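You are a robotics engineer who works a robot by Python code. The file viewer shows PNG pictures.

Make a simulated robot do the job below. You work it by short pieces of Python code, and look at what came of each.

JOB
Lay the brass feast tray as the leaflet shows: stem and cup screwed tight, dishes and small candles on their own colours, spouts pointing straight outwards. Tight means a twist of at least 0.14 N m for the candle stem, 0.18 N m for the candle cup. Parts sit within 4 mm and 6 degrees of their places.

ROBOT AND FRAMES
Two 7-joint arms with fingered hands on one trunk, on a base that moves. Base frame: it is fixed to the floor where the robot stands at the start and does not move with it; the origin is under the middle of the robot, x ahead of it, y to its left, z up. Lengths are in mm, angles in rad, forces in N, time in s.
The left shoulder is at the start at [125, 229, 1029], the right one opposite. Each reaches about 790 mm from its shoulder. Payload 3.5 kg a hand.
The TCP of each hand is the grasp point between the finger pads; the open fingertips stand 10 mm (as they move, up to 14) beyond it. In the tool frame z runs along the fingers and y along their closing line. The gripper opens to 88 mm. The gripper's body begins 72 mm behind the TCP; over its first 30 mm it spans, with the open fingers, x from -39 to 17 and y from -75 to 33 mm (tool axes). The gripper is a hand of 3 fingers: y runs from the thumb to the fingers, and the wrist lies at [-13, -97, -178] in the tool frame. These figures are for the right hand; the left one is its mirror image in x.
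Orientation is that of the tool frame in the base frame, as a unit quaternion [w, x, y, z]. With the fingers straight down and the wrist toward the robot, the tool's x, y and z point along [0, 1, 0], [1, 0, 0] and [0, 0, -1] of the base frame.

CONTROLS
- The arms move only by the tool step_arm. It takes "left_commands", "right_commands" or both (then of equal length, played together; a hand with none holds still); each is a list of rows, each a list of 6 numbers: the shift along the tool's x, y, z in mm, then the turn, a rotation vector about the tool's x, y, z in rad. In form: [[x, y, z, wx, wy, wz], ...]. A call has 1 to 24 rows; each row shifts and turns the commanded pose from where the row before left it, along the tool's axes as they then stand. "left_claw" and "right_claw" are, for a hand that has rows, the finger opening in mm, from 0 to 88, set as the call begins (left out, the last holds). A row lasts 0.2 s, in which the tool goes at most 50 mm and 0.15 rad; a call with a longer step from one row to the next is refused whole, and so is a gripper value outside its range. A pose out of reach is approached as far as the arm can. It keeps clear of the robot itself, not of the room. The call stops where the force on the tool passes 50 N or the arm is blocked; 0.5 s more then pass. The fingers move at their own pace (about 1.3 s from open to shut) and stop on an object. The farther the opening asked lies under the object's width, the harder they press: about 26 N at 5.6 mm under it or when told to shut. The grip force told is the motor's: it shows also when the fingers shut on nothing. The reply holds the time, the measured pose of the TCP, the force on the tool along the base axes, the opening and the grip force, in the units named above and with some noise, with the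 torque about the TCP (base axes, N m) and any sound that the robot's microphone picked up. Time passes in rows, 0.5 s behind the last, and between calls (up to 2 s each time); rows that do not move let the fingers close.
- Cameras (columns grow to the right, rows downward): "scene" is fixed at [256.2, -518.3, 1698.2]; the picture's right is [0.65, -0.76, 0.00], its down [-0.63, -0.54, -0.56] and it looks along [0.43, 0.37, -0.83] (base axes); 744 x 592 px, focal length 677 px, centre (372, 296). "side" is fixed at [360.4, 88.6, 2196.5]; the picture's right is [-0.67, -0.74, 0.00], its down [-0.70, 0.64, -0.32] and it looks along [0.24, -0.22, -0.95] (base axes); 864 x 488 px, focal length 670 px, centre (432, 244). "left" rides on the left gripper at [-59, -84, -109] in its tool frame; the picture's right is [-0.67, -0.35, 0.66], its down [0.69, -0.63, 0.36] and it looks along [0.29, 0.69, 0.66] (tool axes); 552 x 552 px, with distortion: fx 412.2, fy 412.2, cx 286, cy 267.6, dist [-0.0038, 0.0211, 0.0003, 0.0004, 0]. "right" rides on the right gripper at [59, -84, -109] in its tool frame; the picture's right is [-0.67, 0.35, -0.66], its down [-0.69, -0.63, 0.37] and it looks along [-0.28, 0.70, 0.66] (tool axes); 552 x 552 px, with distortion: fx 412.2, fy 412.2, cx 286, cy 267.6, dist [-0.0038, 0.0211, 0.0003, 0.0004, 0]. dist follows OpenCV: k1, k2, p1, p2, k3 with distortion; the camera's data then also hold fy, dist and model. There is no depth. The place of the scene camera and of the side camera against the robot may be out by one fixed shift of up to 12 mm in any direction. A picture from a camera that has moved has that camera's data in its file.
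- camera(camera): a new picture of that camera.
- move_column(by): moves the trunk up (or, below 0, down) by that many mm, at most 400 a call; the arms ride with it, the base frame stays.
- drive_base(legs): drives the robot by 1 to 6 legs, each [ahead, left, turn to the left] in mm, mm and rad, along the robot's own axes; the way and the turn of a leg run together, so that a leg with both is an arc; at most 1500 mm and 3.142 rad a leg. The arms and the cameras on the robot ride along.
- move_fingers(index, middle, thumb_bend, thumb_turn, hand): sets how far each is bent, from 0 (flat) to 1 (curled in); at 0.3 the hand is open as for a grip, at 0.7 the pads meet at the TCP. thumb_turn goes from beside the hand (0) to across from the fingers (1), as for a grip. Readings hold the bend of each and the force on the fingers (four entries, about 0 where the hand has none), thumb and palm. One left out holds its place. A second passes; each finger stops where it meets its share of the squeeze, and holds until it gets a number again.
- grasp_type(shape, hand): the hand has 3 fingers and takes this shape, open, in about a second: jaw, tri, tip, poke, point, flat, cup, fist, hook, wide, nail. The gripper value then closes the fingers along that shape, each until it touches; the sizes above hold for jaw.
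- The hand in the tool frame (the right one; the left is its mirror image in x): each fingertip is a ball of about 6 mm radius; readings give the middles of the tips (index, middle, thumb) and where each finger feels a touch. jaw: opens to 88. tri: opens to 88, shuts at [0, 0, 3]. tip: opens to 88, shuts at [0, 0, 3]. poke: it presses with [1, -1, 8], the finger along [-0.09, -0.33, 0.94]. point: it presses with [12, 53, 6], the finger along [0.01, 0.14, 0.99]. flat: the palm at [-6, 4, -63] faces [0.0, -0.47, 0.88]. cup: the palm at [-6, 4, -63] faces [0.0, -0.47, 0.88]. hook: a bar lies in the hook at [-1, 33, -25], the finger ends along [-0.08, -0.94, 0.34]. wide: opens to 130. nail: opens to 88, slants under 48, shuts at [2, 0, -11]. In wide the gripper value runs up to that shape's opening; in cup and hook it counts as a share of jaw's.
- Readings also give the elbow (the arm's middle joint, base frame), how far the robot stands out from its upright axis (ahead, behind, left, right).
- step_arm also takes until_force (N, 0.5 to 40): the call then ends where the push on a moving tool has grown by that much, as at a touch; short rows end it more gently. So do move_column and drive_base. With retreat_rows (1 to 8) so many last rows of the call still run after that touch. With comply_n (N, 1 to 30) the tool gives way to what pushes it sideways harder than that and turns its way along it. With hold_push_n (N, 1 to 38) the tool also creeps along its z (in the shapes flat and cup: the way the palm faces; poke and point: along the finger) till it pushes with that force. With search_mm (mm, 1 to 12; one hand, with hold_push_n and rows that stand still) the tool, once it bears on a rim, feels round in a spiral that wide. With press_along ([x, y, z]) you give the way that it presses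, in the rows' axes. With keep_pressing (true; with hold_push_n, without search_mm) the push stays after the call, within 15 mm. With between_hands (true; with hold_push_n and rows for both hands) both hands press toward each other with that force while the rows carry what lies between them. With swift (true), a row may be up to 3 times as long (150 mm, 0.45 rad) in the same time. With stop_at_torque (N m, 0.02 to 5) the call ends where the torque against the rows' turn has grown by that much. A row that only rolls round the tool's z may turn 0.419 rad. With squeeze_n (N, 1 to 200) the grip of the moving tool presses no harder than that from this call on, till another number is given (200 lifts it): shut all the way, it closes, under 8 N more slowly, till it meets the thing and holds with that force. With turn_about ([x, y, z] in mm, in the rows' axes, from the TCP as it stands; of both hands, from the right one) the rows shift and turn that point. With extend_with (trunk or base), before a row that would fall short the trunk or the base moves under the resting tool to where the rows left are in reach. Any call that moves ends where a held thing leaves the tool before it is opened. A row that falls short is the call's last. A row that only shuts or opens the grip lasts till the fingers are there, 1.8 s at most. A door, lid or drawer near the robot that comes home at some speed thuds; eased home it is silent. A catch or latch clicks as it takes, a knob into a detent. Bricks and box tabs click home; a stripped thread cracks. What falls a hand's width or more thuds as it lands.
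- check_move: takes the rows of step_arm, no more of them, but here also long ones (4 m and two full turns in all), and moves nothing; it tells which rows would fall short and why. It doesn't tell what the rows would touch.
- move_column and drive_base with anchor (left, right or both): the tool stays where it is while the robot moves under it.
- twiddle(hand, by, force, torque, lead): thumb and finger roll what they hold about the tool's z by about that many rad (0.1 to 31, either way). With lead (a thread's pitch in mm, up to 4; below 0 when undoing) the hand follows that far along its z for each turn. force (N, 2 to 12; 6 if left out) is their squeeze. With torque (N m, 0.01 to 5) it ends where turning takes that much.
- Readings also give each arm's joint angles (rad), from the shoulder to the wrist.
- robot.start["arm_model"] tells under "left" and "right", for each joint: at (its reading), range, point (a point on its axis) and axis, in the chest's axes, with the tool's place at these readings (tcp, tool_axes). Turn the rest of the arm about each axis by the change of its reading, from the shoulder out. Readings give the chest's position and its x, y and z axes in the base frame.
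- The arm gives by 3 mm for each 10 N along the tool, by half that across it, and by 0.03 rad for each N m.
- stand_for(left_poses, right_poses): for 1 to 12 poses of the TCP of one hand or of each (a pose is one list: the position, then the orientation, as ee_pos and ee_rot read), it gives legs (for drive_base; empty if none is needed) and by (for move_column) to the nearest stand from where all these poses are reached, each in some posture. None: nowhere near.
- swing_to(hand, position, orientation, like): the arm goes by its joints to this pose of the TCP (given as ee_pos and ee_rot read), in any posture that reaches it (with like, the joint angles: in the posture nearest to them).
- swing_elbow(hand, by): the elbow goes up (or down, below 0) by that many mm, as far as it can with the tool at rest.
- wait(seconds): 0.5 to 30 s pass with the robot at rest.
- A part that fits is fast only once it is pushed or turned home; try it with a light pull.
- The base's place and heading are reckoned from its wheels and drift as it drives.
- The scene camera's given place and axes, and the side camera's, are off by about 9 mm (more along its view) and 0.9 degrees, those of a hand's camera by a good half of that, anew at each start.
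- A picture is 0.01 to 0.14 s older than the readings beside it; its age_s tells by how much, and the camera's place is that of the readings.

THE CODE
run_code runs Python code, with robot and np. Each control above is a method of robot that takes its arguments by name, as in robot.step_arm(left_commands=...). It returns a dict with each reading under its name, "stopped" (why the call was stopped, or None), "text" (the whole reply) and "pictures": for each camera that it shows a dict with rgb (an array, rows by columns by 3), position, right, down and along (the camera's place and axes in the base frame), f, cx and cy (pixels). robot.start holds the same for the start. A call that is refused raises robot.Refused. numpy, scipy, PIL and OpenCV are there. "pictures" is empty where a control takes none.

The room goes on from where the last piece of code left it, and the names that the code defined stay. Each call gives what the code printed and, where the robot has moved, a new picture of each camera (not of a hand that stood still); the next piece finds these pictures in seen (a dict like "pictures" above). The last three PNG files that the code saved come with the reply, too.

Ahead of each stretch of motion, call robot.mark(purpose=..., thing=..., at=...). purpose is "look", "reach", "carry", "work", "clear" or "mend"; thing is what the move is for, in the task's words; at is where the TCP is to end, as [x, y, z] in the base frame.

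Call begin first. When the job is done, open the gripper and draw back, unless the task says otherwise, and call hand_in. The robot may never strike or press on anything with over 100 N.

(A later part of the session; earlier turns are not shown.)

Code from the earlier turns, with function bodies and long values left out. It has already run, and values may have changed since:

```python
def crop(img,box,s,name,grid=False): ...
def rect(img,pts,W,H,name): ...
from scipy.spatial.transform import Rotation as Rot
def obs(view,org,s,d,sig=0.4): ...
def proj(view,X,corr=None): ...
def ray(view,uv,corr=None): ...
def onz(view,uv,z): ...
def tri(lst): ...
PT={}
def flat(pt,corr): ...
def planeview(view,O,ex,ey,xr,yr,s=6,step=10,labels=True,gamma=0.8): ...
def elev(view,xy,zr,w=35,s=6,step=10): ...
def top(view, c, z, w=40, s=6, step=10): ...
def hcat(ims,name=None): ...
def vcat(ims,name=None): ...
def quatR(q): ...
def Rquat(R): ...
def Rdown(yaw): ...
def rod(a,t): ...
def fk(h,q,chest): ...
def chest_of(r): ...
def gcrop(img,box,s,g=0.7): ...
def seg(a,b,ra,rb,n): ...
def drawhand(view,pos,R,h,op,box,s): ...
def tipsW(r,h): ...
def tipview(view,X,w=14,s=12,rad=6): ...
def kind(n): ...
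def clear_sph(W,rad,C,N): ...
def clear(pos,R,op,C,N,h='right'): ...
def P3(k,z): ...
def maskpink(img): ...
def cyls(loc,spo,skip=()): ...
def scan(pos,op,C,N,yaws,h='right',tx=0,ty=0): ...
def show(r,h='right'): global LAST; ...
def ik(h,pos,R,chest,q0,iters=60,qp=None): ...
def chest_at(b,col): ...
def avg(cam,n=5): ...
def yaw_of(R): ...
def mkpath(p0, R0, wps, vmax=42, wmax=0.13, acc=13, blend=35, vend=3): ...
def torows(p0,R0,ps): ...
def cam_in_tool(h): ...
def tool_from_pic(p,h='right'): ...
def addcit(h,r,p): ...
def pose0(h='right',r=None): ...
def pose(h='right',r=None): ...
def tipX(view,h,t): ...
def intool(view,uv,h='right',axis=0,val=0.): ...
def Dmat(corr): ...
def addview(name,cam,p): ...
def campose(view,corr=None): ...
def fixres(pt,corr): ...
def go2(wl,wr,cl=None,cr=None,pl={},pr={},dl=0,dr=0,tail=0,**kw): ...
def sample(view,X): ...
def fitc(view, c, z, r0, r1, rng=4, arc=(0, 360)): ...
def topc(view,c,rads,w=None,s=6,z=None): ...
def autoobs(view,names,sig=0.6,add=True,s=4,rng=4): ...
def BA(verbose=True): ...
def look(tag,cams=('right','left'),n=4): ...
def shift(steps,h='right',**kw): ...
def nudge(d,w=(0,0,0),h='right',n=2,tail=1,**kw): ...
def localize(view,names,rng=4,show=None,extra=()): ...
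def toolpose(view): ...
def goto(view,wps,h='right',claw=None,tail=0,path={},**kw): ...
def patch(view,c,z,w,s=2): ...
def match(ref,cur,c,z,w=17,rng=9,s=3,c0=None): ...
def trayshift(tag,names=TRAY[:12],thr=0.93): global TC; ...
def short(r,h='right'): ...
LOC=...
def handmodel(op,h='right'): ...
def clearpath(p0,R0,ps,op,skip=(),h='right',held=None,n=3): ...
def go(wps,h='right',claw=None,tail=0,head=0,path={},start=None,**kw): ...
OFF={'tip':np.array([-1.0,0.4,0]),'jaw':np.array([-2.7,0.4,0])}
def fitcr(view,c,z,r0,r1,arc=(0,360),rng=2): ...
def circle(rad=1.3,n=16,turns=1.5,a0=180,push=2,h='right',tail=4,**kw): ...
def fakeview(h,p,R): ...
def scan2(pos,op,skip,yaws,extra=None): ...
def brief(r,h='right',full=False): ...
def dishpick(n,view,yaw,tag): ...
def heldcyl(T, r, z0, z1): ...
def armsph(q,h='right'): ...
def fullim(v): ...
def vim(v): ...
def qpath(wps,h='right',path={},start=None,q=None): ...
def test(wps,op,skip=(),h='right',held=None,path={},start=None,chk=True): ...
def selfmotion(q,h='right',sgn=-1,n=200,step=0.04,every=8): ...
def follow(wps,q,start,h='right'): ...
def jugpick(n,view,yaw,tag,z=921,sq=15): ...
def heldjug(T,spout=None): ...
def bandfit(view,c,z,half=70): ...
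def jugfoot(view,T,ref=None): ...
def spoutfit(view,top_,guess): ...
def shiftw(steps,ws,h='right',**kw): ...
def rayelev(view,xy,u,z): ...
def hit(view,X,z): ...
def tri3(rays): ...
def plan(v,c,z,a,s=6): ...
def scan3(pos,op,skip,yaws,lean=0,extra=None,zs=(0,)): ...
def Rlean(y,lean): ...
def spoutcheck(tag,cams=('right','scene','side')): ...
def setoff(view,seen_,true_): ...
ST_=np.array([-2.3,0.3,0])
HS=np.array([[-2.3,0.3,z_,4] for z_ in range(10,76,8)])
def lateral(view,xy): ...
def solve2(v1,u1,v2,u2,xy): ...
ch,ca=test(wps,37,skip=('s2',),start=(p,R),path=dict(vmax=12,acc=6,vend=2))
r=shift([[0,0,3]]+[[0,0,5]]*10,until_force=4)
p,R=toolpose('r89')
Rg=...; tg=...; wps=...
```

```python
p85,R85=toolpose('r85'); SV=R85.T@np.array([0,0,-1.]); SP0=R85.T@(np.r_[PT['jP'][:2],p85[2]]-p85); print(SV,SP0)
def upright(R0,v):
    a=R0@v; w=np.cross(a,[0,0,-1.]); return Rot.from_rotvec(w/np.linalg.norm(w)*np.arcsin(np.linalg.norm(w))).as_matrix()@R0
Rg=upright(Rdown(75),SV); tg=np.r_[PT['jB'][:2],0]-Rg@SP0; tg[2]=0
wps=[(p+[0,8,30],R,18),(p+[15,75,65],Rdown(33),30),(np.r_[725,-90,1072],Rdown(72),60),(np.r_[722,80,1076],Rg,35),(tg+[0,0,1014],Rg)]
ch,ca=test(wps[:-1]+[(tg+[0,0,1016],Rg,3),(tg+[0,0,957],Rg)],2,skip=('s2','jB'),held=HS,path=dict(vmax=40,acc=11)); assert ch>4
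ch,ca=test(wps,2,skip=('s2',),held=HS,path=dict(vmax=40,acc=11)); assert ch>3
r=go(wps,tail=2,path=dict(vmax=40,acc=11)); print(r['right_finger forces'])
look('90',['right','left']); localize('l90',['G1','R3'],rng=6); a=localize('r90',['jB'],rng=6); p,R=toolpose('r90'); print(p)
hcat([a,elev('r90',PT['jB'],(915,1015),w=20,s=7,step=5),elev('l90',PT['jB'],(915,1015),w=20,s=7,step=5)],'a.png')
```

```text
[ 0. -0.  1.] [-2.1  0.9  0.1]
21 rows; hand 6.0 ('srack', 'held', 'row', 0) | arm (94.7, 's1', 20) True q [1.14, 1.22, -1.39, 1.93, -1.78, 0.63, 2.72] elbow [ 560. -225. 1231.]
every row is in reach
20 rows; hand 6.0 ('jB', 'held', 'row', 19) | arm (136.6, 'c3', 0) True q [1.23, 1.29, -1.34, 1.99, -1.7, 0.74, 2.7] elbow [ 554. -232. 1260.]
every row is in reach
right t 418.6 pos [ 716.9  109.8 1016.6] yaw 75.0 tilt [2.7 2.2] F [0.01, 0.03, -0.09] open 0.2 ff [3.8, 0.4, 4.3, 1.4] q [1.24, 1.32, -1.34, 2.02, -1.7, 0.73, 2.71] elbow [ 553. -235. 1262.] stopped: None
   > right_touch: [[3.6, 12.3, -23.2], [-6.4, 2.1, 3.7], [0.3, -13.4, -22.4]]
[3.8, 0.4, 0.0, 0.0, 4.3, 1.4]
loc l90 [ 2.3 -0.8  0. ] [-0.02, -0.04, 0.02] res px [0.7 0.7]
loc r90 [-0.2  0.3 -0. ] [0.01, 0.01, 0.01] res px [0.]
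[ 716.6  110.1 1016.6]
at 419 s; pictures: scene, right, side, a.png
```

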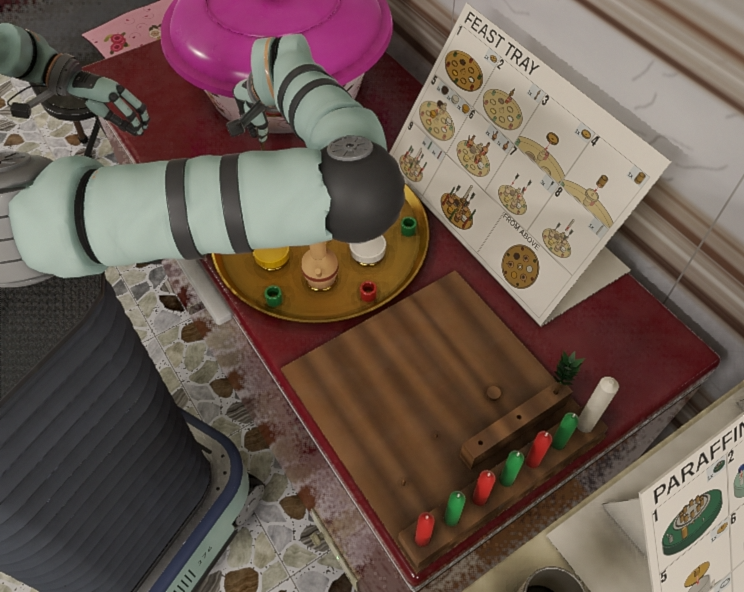

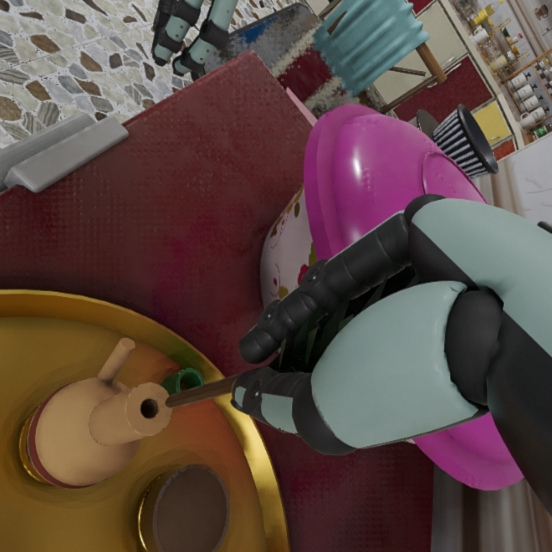

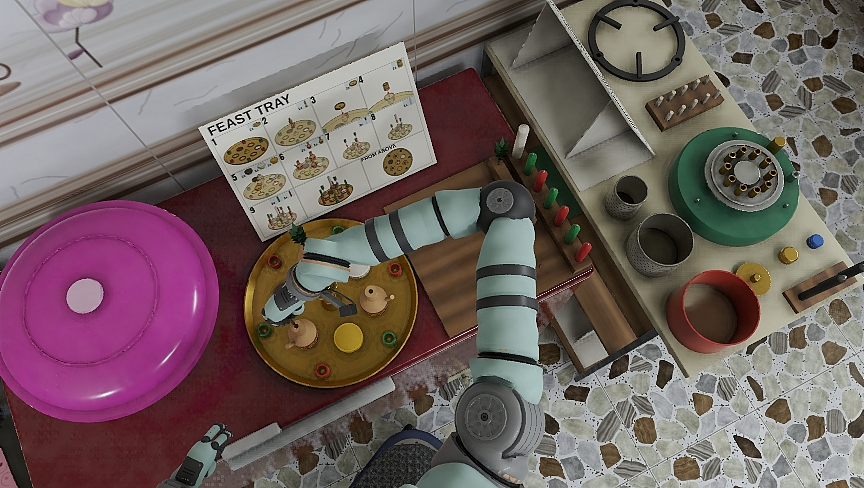

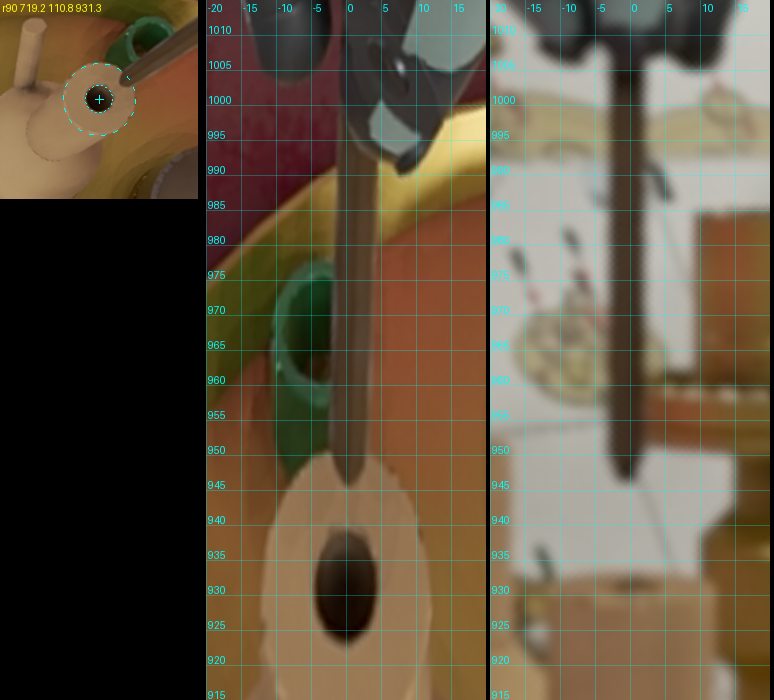

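```python
def insert(tag,xy,lt,rt,lu,ru,zt,zu,steps,uf=2,pre=(-4,-4)):
    # lt,rt: offsets of the low end in left/right view; lu,ru: of the upper part at height zu
    p,R=toolpose('r'+tag); tipd=solve2('l'+tag,lt,'r'+tag,rt,xy); topd=solve2('l'+tag,lu,'r'+tag,ru,xy); sl=(tipd-topd)/(zu-zt); at=topd-sl*(p[2]-zu); w=np.array([-sl[1],sl[0],0])
    print('tip',tipd,'top',topd,'tilt',np.degrees(sl),'at tcp',at)
    ps=[];pp=p.copy();RR=R.copy();n=len(pre)
    for dz in pre: pp=pp+[-at[0]/n,-at[1]/n,dz]; RR=Rot.from_rotvec(w/n).as_matrix()@RR; ps.append((pp,RR))
    for dz in steps: pp=pp+[0,0,dz]; ps.append((pp,RR))
    r=robot.step_arm(right_commands=torows(p,R,ps),until_force=uf); brief(r); return r
r=insert('90',PT['jB'],-0.8,0.3,-0.6,1.9,946,995,[-3,-3,-3,-4]+[-5]*6+[-3,-2,-2,-2,-2]); print(r['right_finger forces'])
look('91',['right','left']); localize('l91',['G1','R3'],rng=6)
hcat([vim('r91'),elev('l91',PT['jB'],(815,1015),w=40,s=4,step=10)],'a.png')
```

```text
tip [0.8 0.2] top [ 1.5 -1.3] tilt [-0.8  1.7] at tcp [ 1.8 -1.9]
right t 422.2 pos [715.3 113.6 960.5] yaw 75.2 tilt [4.  0.5] F [0.3, -0.4, 0.3] open 0.9 ff [3.6, 0.7, 4.4, 1.8] q [1.15, 1.24, -1.38, 1.98, -1.87, 0.66, 2.81] elbow [ 560. -228. 1235.] stopped: stopped in row 16 (right hand): the force on the tool changed by as much as was asked; the commanded pose now lies on the row's line, as far along as the tool got
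   > right_touch: [[4.7, 11.6, -22.7], [-5.9, 2.2, 1.2], [0.0, -12.6, -23.9]]
[3.6, 0.7, 0.0, 0.1, 4.4, 1.8]
loc l91 [ 2.4 -0.9 -0. ] [-0.02, -0.03, 0.02] res px [0.8 0.7]
at 422 s; pictures: scene, right, side, a.png
```

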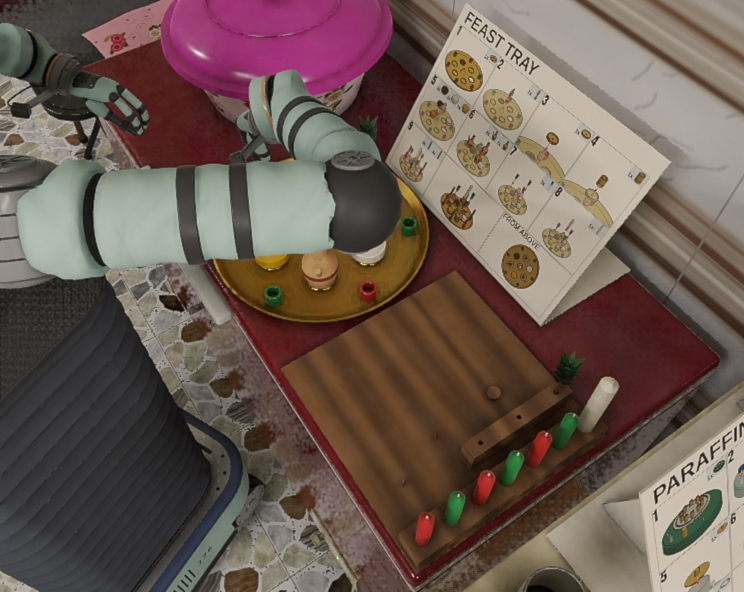

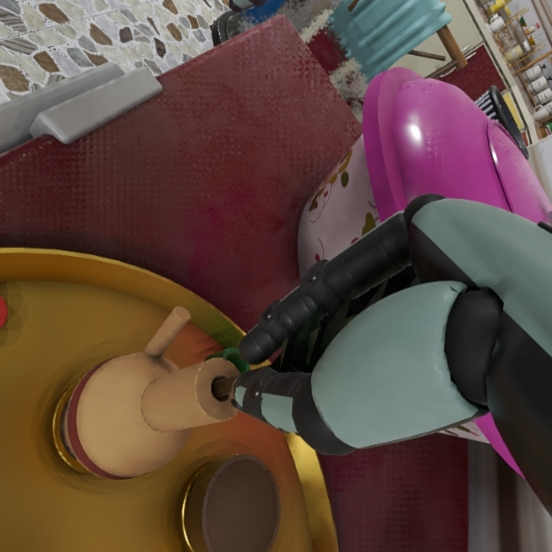

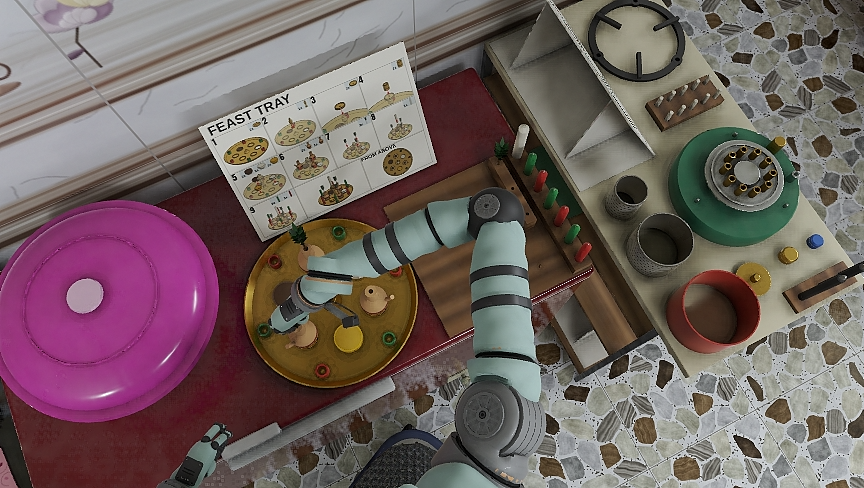

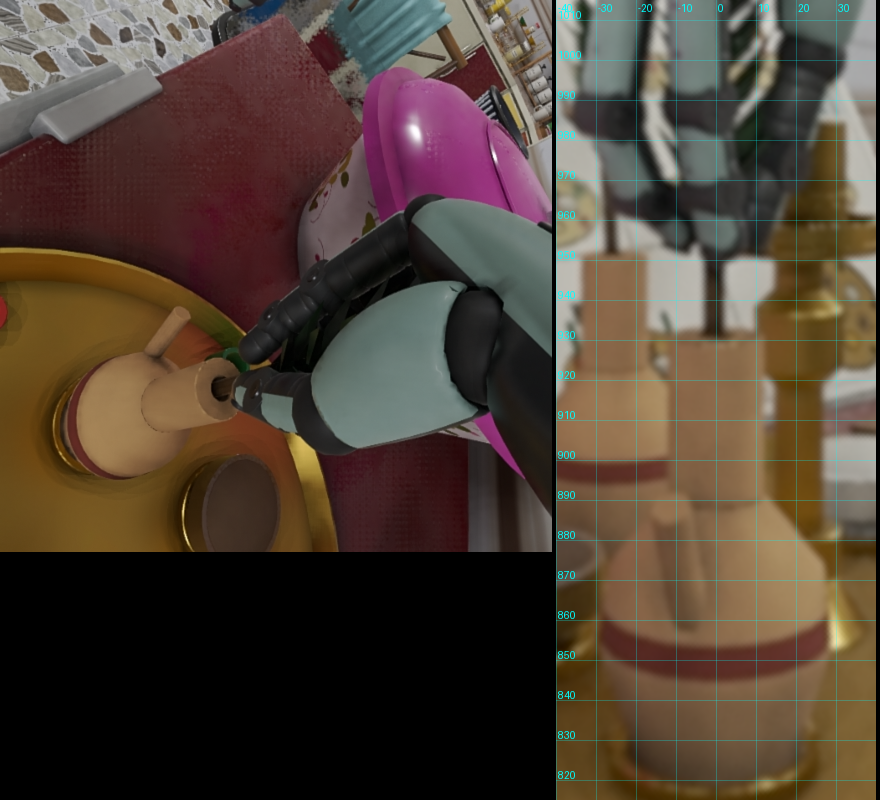

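```python
LOC['s2']=P3('jB',889)
p,R=pose(); Rg=Rdown(8); tg=np.r_[PT['s3'][:2],0]-Rg@OFF['jaw']
wps=[(p+[0,0,100],Rdown(75),16),(np.r_[p[:2]+[3,-60],1060],Rdown(70),25),(np.r_[735,-150,1045],Rdown(45),50),(np.r_[tg[:2]+[5,55],1008],Rdown(12),35),(tg+[0,0,996],Rg)]
ch,ca=test(wps,54,skip=('s2',),path=dict(acc=10)); assert ch>10 and ca>15
robot.mark(purpose='clear',thing='second sprig',at=[float(p[0]),float(p[1]),1055.])
r=robot.step_arm(right_commands=[[0]*6],right_claw=54); brief(r)
robot.mark(purpose='reach',thing='third sprig',at=[float(tg[0]),float(tg[1]),900.])
r=go(wps,tail=1,path=dict(acc=10))
look('92',['right','left','scene','side']); localize('l92',['G1','R3'],rng=6)
hcat([elev('l92',PT['jB'],(880,1040),w=30,s=4),elev('sc92',PT['jB'],(880,1040),w=30,s=4),top('r92',PT['s3'],872,20,12,5),elev('r92',PT['s3'],(850,990),w=30,s=4)],'a.png')
```

```text
21 rows; hand 25.0 ('s3', 'sph21', 'row', 20) | arm (106.0, 's1', 0) True q [0.79, 1.8, -1.51, 1.08, -0.4, 0.74, 1.79] elbow [ 422. -309. 1300.]
every row is in reach
right t 423.9 pos [715.1 113.7 960.8] yaw 75.2 tilt [4.1 0.5] F [0.07, -0.04, 0.47] open 56.1 ff [0.1, 0.1, 0.0, 0.8] q [1.15, 1.24, -1.38, 1.98, -1.87, 0.66, 2.81] elbow [ 560. -228. 1235.] stopped: None
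right t 429.2 pos [ 722.6 -436.1  997.4] yaw 8.2 tilt [-0.   0.1] F [-0.4, 0.0, 0.7] open 56.4 ff [0.0, 0.1, 0.1, 0.0] q [0.68, 1.82, -1.39, 1.1, -0.43, 0.75, 1.81] elbow [ 412. -311. 1303.] stopped: None
loc l92 [ 1.5 -0.5 -0.3] [0.0, -0.01, 0.02] res px [0.6 0.6]
at 429 s; pictures: scene, right, side, a.png
```

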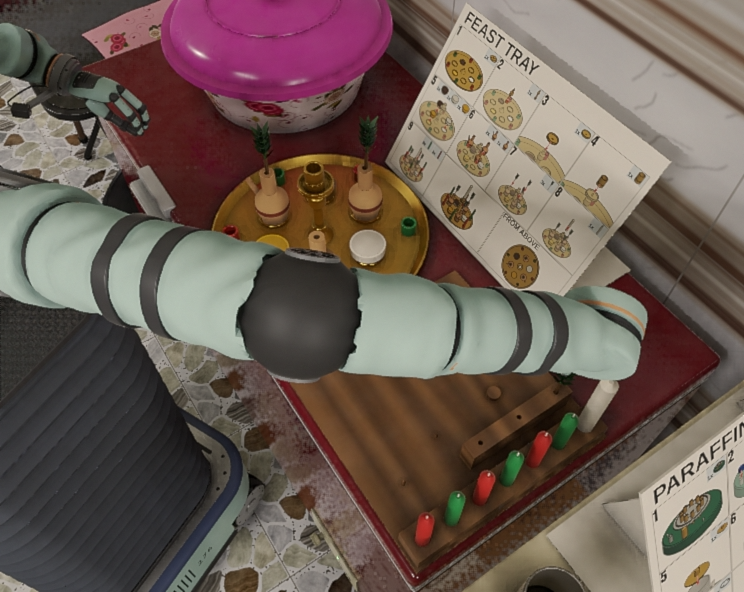

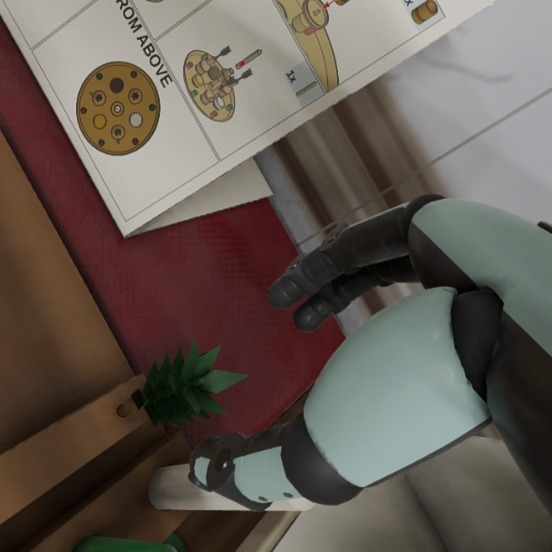

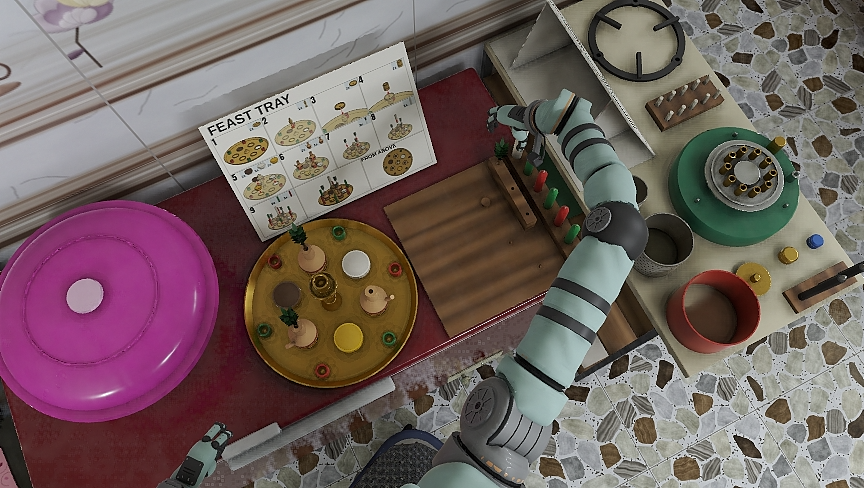

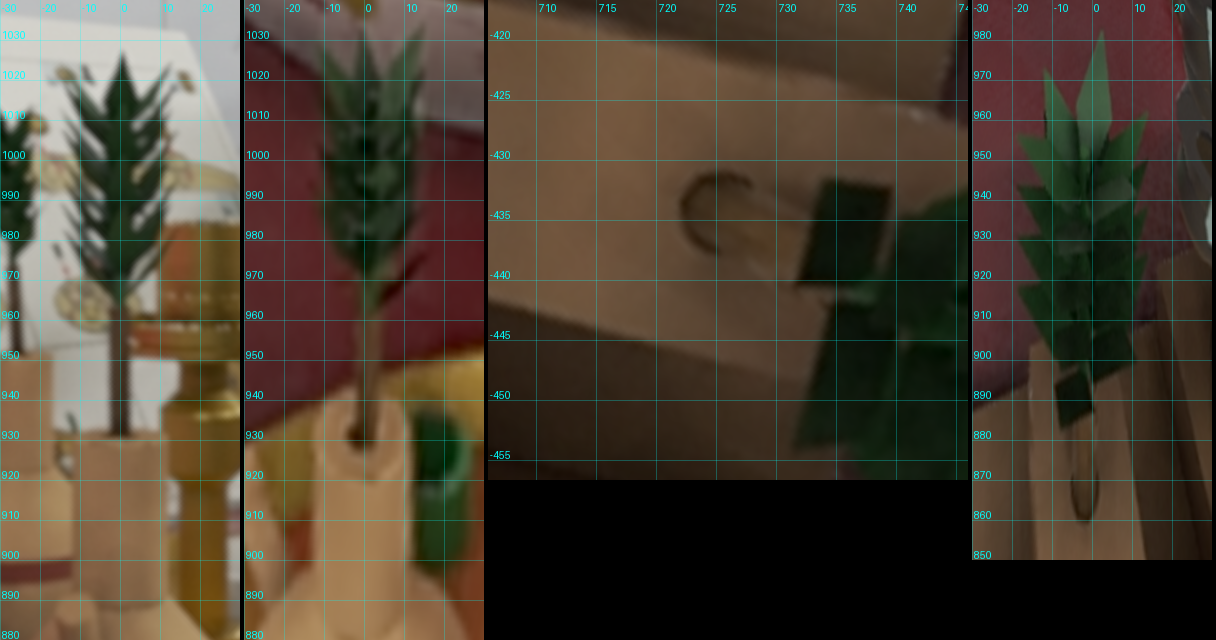

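```python
setoff('r92',[725.5,-434.7],PT['s3']); p,R=toolpose('r92'); print(p)
wps=[(tg+[0,0,980],Rg,6),(tg+[0,0,904],None)]
ch,ca=test(wps,37,skip=('s3',),start=(p,R),path=dict(vmax=12,acc=6,vend=2)); assert ch>7
r=go(wps,start=(p,R),claw=37,path=dict(vmax=12,acc=6,vend=2))
print(r['right_finger forces'])
look('93',['right']); p,R=toolpose('r93')
hcat([vim('r93'),top('r93',PT['s3'],872,20,12,5),elev('r93',PT['s3'],(860,980),w=30,s=5)],'a.png')
```

```text
[ 723.1 -438.1  997.4]
11 rows; hand 14.8 ('big', 'sph35', 'row', 10) | arm (70.7, 'big', 10) True q [0.55, 1.59, -1.36, 0.91, -0.26, 0.68, 1.64] elbow [ 441. -308. 1234.]
every row is in reach
right t 431.7 pos [ 725.  -431.7  902.6] yaw 7.6 tilt [-0.2 -0.3] F [0.4, -0.4, -0.8] open 36.6 ff [0.0, 0.1, 0.0, 0.0] q [0.53, 1.61, -1.35, 0.97, -0.25, 0.63, 1.66] elbow [ 437. -311. 1240.] stopped: None
[0.0, 0.1, 0.0, 0.1, 0.0, 0.0]
at 432 s; pictures: scene, right, side, a.png
```

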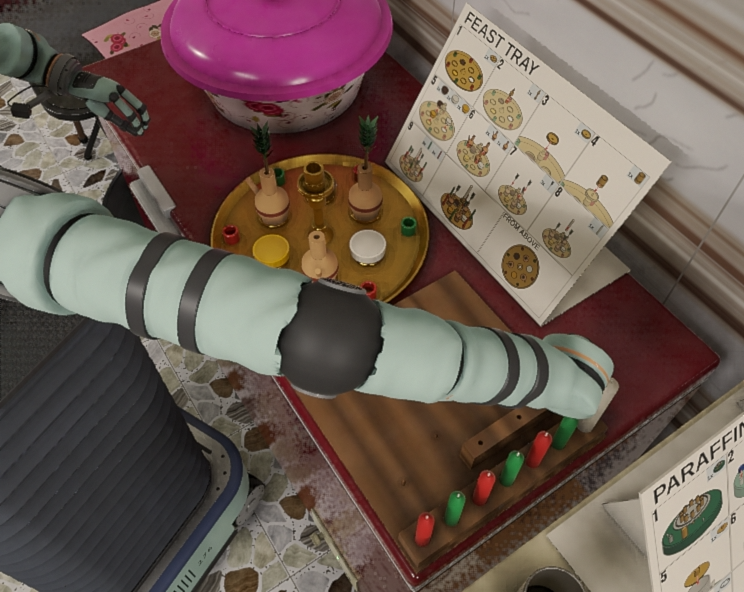

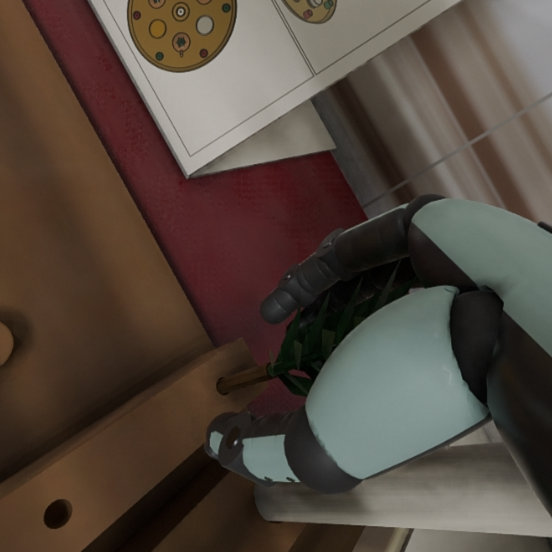

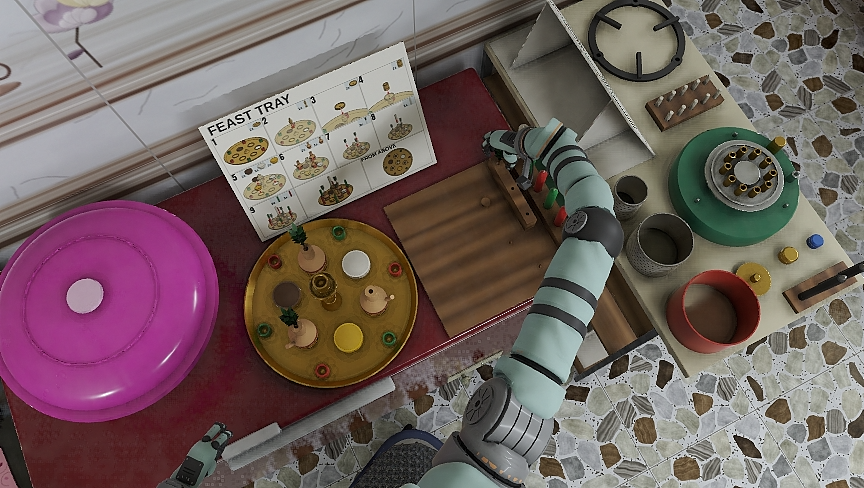

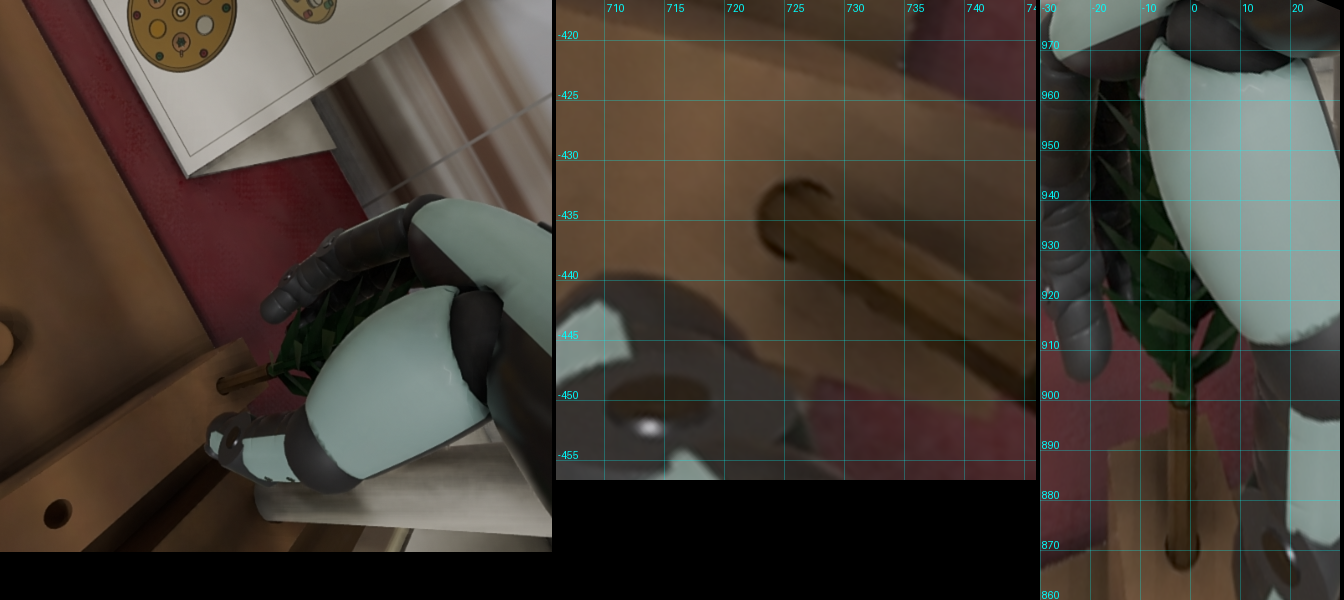

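```python
r=robot.step_arm(right_commands=[[-0.5,0.4,1.2,0,0,0],[-0.5,0.3,1.0,0,0,0]]+[[0]*6]*6,right_claw=0,squeeze_n=4); brief(r); print(r['right_finger forces'],r['right_fingertips'])
assert r['right_opening']<6 and r['right_finger forces'][4]>1.5
robot.mark(purpose='carry',thing='third sprig',at=[675.,-38.,960.])
r=shift([[0,0,3]]+[[0,0,5]]*10,until_force=4); print(r['right_finger forces'],r['right_fingertips'])
look('94',['right']); p,R=toolpose('r94')
hcat([vim('r94'),elev('r94',PT['s3'],(860,980),w=30,s=5)],'a.png')
for y in(45,60,75,90):
    Rg=upright(Rdown(y),SV); tg=np.r_[PT['jA'][:2],0]-Rg@SP0; tg[2]=0
    wps=[(p+[0,8,25],R,15),(p+[-5,75,55],Rdown(15),30),(tg+[8,-60,1022],Rg,30),(tg+[0,0,1014],Rg)]
    print(y); test(wps[:-1]+[(tg+[0,0,1016],Rg,3),(tg+[0,0,957],Rg)],2,skip=('s3','jA'),held=HS,path=dict(vmax=40,acc=11))
scan2(P3('jA',960),54,('s3','jA'),range(30,130,10))
```

```text
right t 433.7 pos [ 725.9 -433.6  901.3] yaw 7.6 tilt [-0.2 -0.4] F [0.04, 0.0, 0.27] open 1.5 ff [3.4, 3.0, 6.2, 1.9] q [0.53, 1.6, -1.35, 0.95, -0.26, 0.64, 1.66] elbow [ 443. -305. 1237.] stopped: None
   > right_touch: [[4.4, 12.3, -22.0], [-6.2, 2.1, 3.9], [-1.2, -13.3, -21.5]]
[3.4, 3.0, 0.0, 0.0, 6.2, 1.9] [[5.2, 6.0, 2.5], [-8.8, 6.0, 3.4], [-0.9, -7.4, 1.9]]
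right t 436.2 pos [ 726.3 -433.5  955.7] yaw 7.7 tilt [-0.3 -0.3] F [-0.6, -0.9, -0.9] open 1.8 ff [2.5, 1.4, 3.6, 1.6] q [0.62, 1.74, -1.38, 1.07, -0.36, 0.67, 1.78] elbow [ 429. -309. 1277.] stopped: None
   > right_touch: [[5.4, 13.2, -21.2], [-5.4, 2.4, 1.4], [-1.9, -11.0, -22.3]]
[2.5, 1.4, 0.0, 0.1, 3.6, 1.6] [[5.2, 6.0, 2.5], [-8.9, 3.5, 3.4], [-0.9, -7.4, 1.9]]
45
17 rows; hand 8.0 ('srack', 'held', 'row', 0) | arm (121.3, 'big', 0) False q [0.02, 1.31, -0.22, 2.2, -2.29, 0.98, 2.96] elbow [ 393. -311. 1155.]
every row is in reach
60
17 rows; hand 8.0 ('srack', 'held', 'row', 0) | arm (121.3, 'big', 0) True q [0.79, 1.68, -1.24, 2.13, -1.62, 0.42, 2.68] elbow [ 448. -303. 1278.]
every row is in reach
75
18 rows; hand 8.1 ('srack', 'held', 'row', 0) | arm (121.5, 'big', 0) True q [0.85, 1.65, -1.27, 2.02, -1.19, 0.58, 1.99] elbow [ 458. -299. 1274.]
every row is in reach
90
20 rows; hand 8.1 ('srack', 'held', 'row', 0) | arm (121.5, 'big', 0) True q [0.88, 1.59, -1.26, 1.91, -1.09, 0.83, 1.58] elbow [ 472. -293. 1264.]
every row is in reach
30:24(pan) 40:23(pan) 50:23(pan) 60:23(pan) 70:23(pan) 80:26(pan) 90:29(pan) 100:34(pan) 110:39(pan) 120:45(pan)
at 436 s; pictures: scene, right, side, a.png
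```

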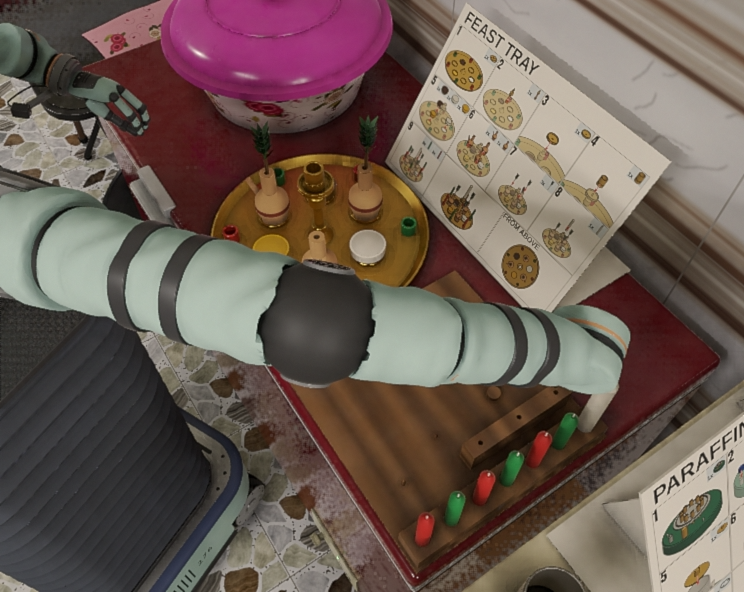

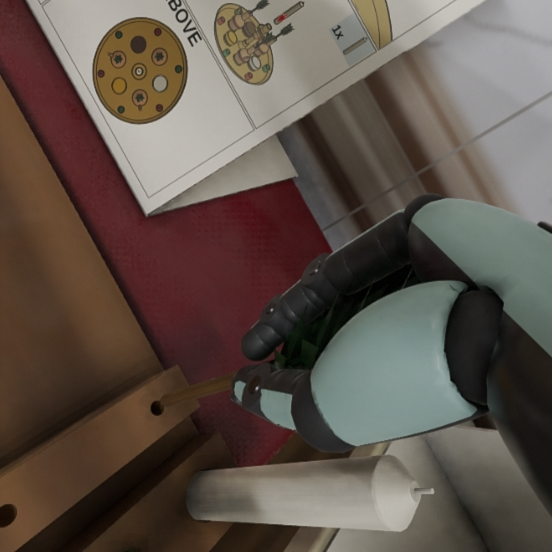

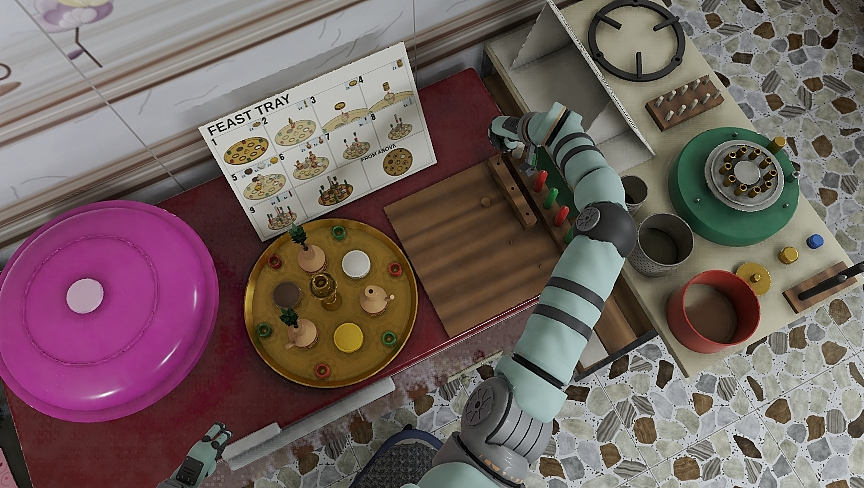

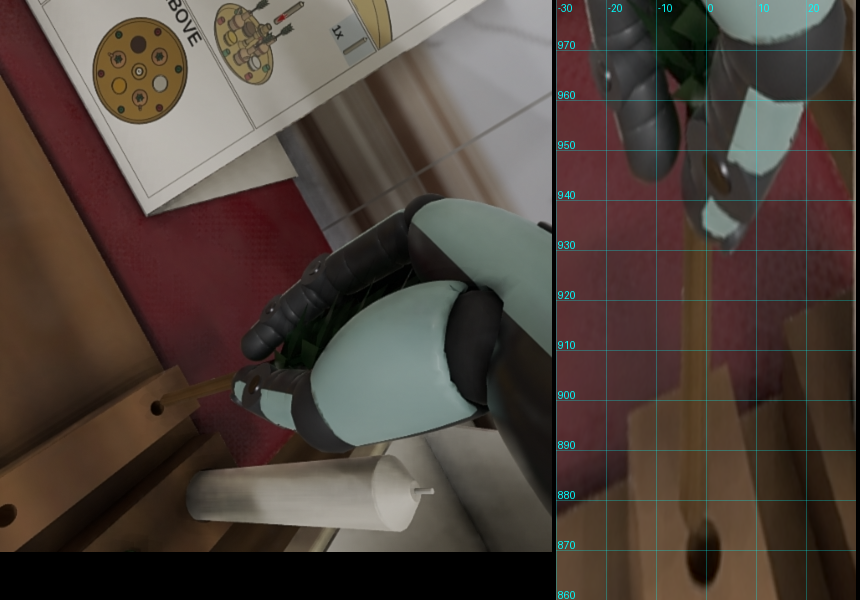

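```python
Rg=upright(Rdown(75),SV); tg=np.r_[PT['jA'][:2],0]-Rg@SP0; tg[2]=0
wps=[(p+[0,8,25],R,15),(p+[-5,75,55],Rdown(15),30),(tg+[8,-60,1022],Rg,30),(tg+[0,0,1014],Rg)]
ch,ca=test(wps,2,skip=('s3',),held=HS,path=dict(vmax=40,acc=11)); assert ch>3
r=go(wps,tail=2,path=dict(vmax=40,acc=11)); print(r['right_finger forces'])
look('95',['right','left']); localize('l95',['G1','R3'],rng=6); a=localize('r95',['jA'],rng=6); p,R=toolpose('r95'); print(p)
hcat([a,elev('r95',PT['jA'],(915,1015),w=20,s=7,step=5),elev('l95',PT['jA'],(915,1015),w=20,s=7,step=5)],'a.png')
```

```text
16 rows; hand 6.0 ('jA', 'held', 'row', 15) | arm (121.7, 'big', 0) True q [0.93, 1.75, -1.21, 2.09, -1.16, 0.7, 2.01] elbow [ 442. -302. 1303.]
every row is in reach
right t 440.3 pos [ 671.7  -37.5 1012.4] yaw 75.0 tilt [3.3 2. ] F [-0.01, 0.11, -0.01] open 0.0 ff [3.9, 1.1, 4.6, 1.8] q [0.89, 1.76, -1.18, 2.11, -1.16, 0.68, 2.02] elbow [ 437. -302. 1306.] stopped: None
   > right_touch: [[4.7, 12.8, -22.5], [-4.9, 1.9, 2.7], [0.6, -11.6, -23.7]]
[3.9, 1.1, 0.0, 0.0, 4.6, 1.8]
loc l95 [ 1.5 -1.   0.2] [-0.03, -0.03, 0.01] res px [0.6 0.6]
loc r95 [ 1.1 -1.5  0. ] [-0.03, -0.03, -0.02] res px [0.2]
[ 672.9  -39.2 1012.4]
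at 440 s; pictures: scene, right, side, a.png
```

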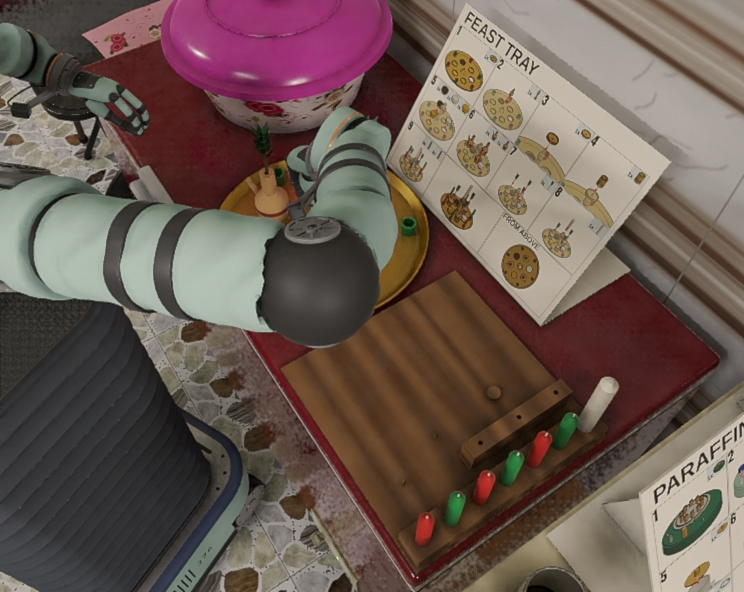

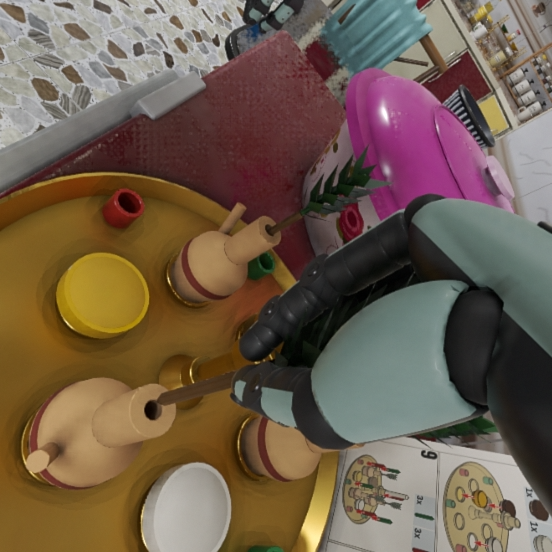

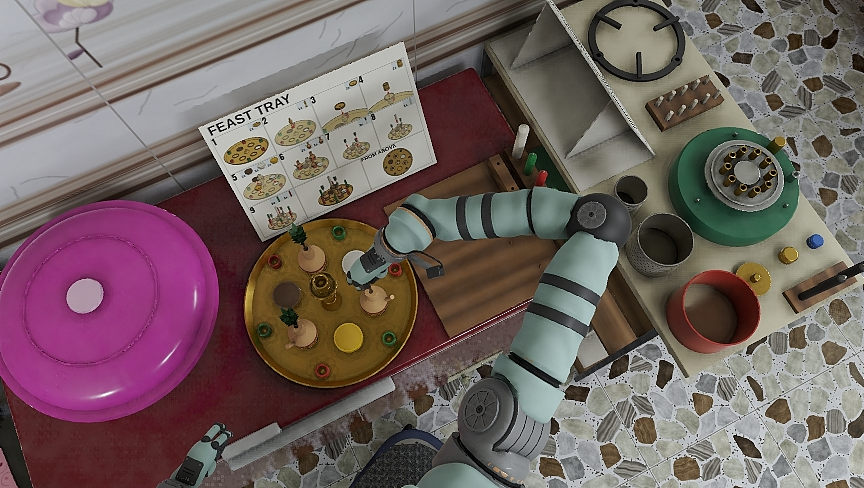

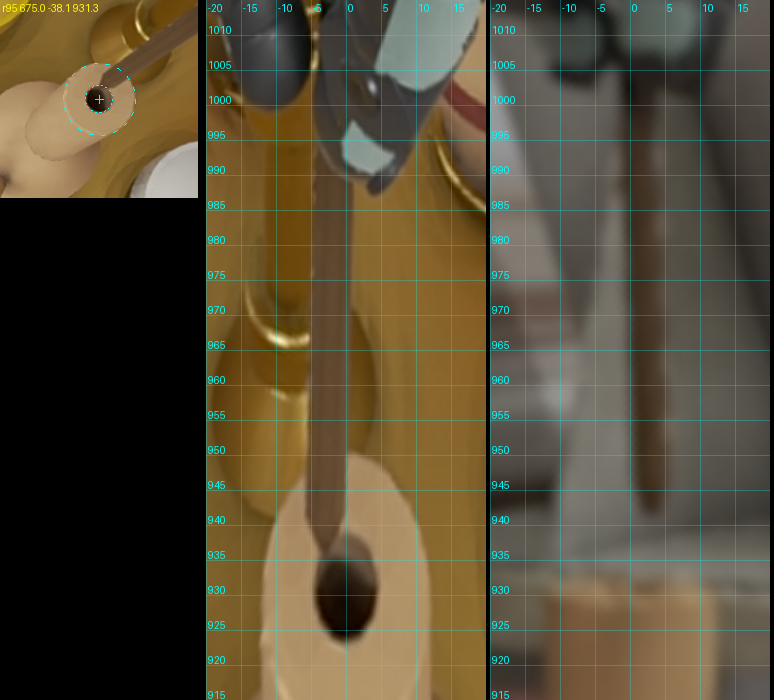

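```python
r=insert('95',PT['jA'],3.0,-3.0,1.0,-1.6,941.5,1000,[-1,-2,-2,-3,-4]+[-5]*6+[-3,-2,-2,-2,-2],pre=(-2,-2)); print(r['right_finger forces'])
look('96',['right','left']); localize('l96',['G1','R3'],rng=6)
t=fitcr('r96',PT['jA'],931.3,10,14,rng=4)[0]; print(t)
hcat([vim('r96'),elev('l96',PT['jA'],(815,1015),w=45,s=3,step=10),plan('r96',t,900.1,-135.5,5)],'a.png')
```

```text
tip [-3.5  1.2] top [-1.4  1. ] tilt [-2.1  0.2] at tcp [-0.9  1. ]
right t 444.2 pos [675.2 -40.7 960.9] yaw 75.2 tilt [5.2 1.6] F [-0.7, 0.2, 0.2] open 1.1 ff [3.8, 0.9, 4.2, 2.5] q [0.81, 1.68, -1.23, 2.06, -1.22, 0.54, 2.02] elbow [ 454. -304. 1280.] stopped: stopped in row 17 (right hand): the force on the tool changed by as much as was asked; the commanded pose now lies on the row's line, as far along as the tool got
   > right_touch: [[5.2, 12.2, -21.2], [-4.3, 2.0, 3.2], [0.1, -11.6, -23.4]]
[3.8, 0.9, 0.1, 0.1, 4.2, 2.5]
loc l96 [ 1.6 -1.1  0.1] [-0.03, -0.02, 0.01] res px [0.7 0.6]
[675.5 -40.1 931.3]
at 444 s; pictures: scene, right, side, a.png
```

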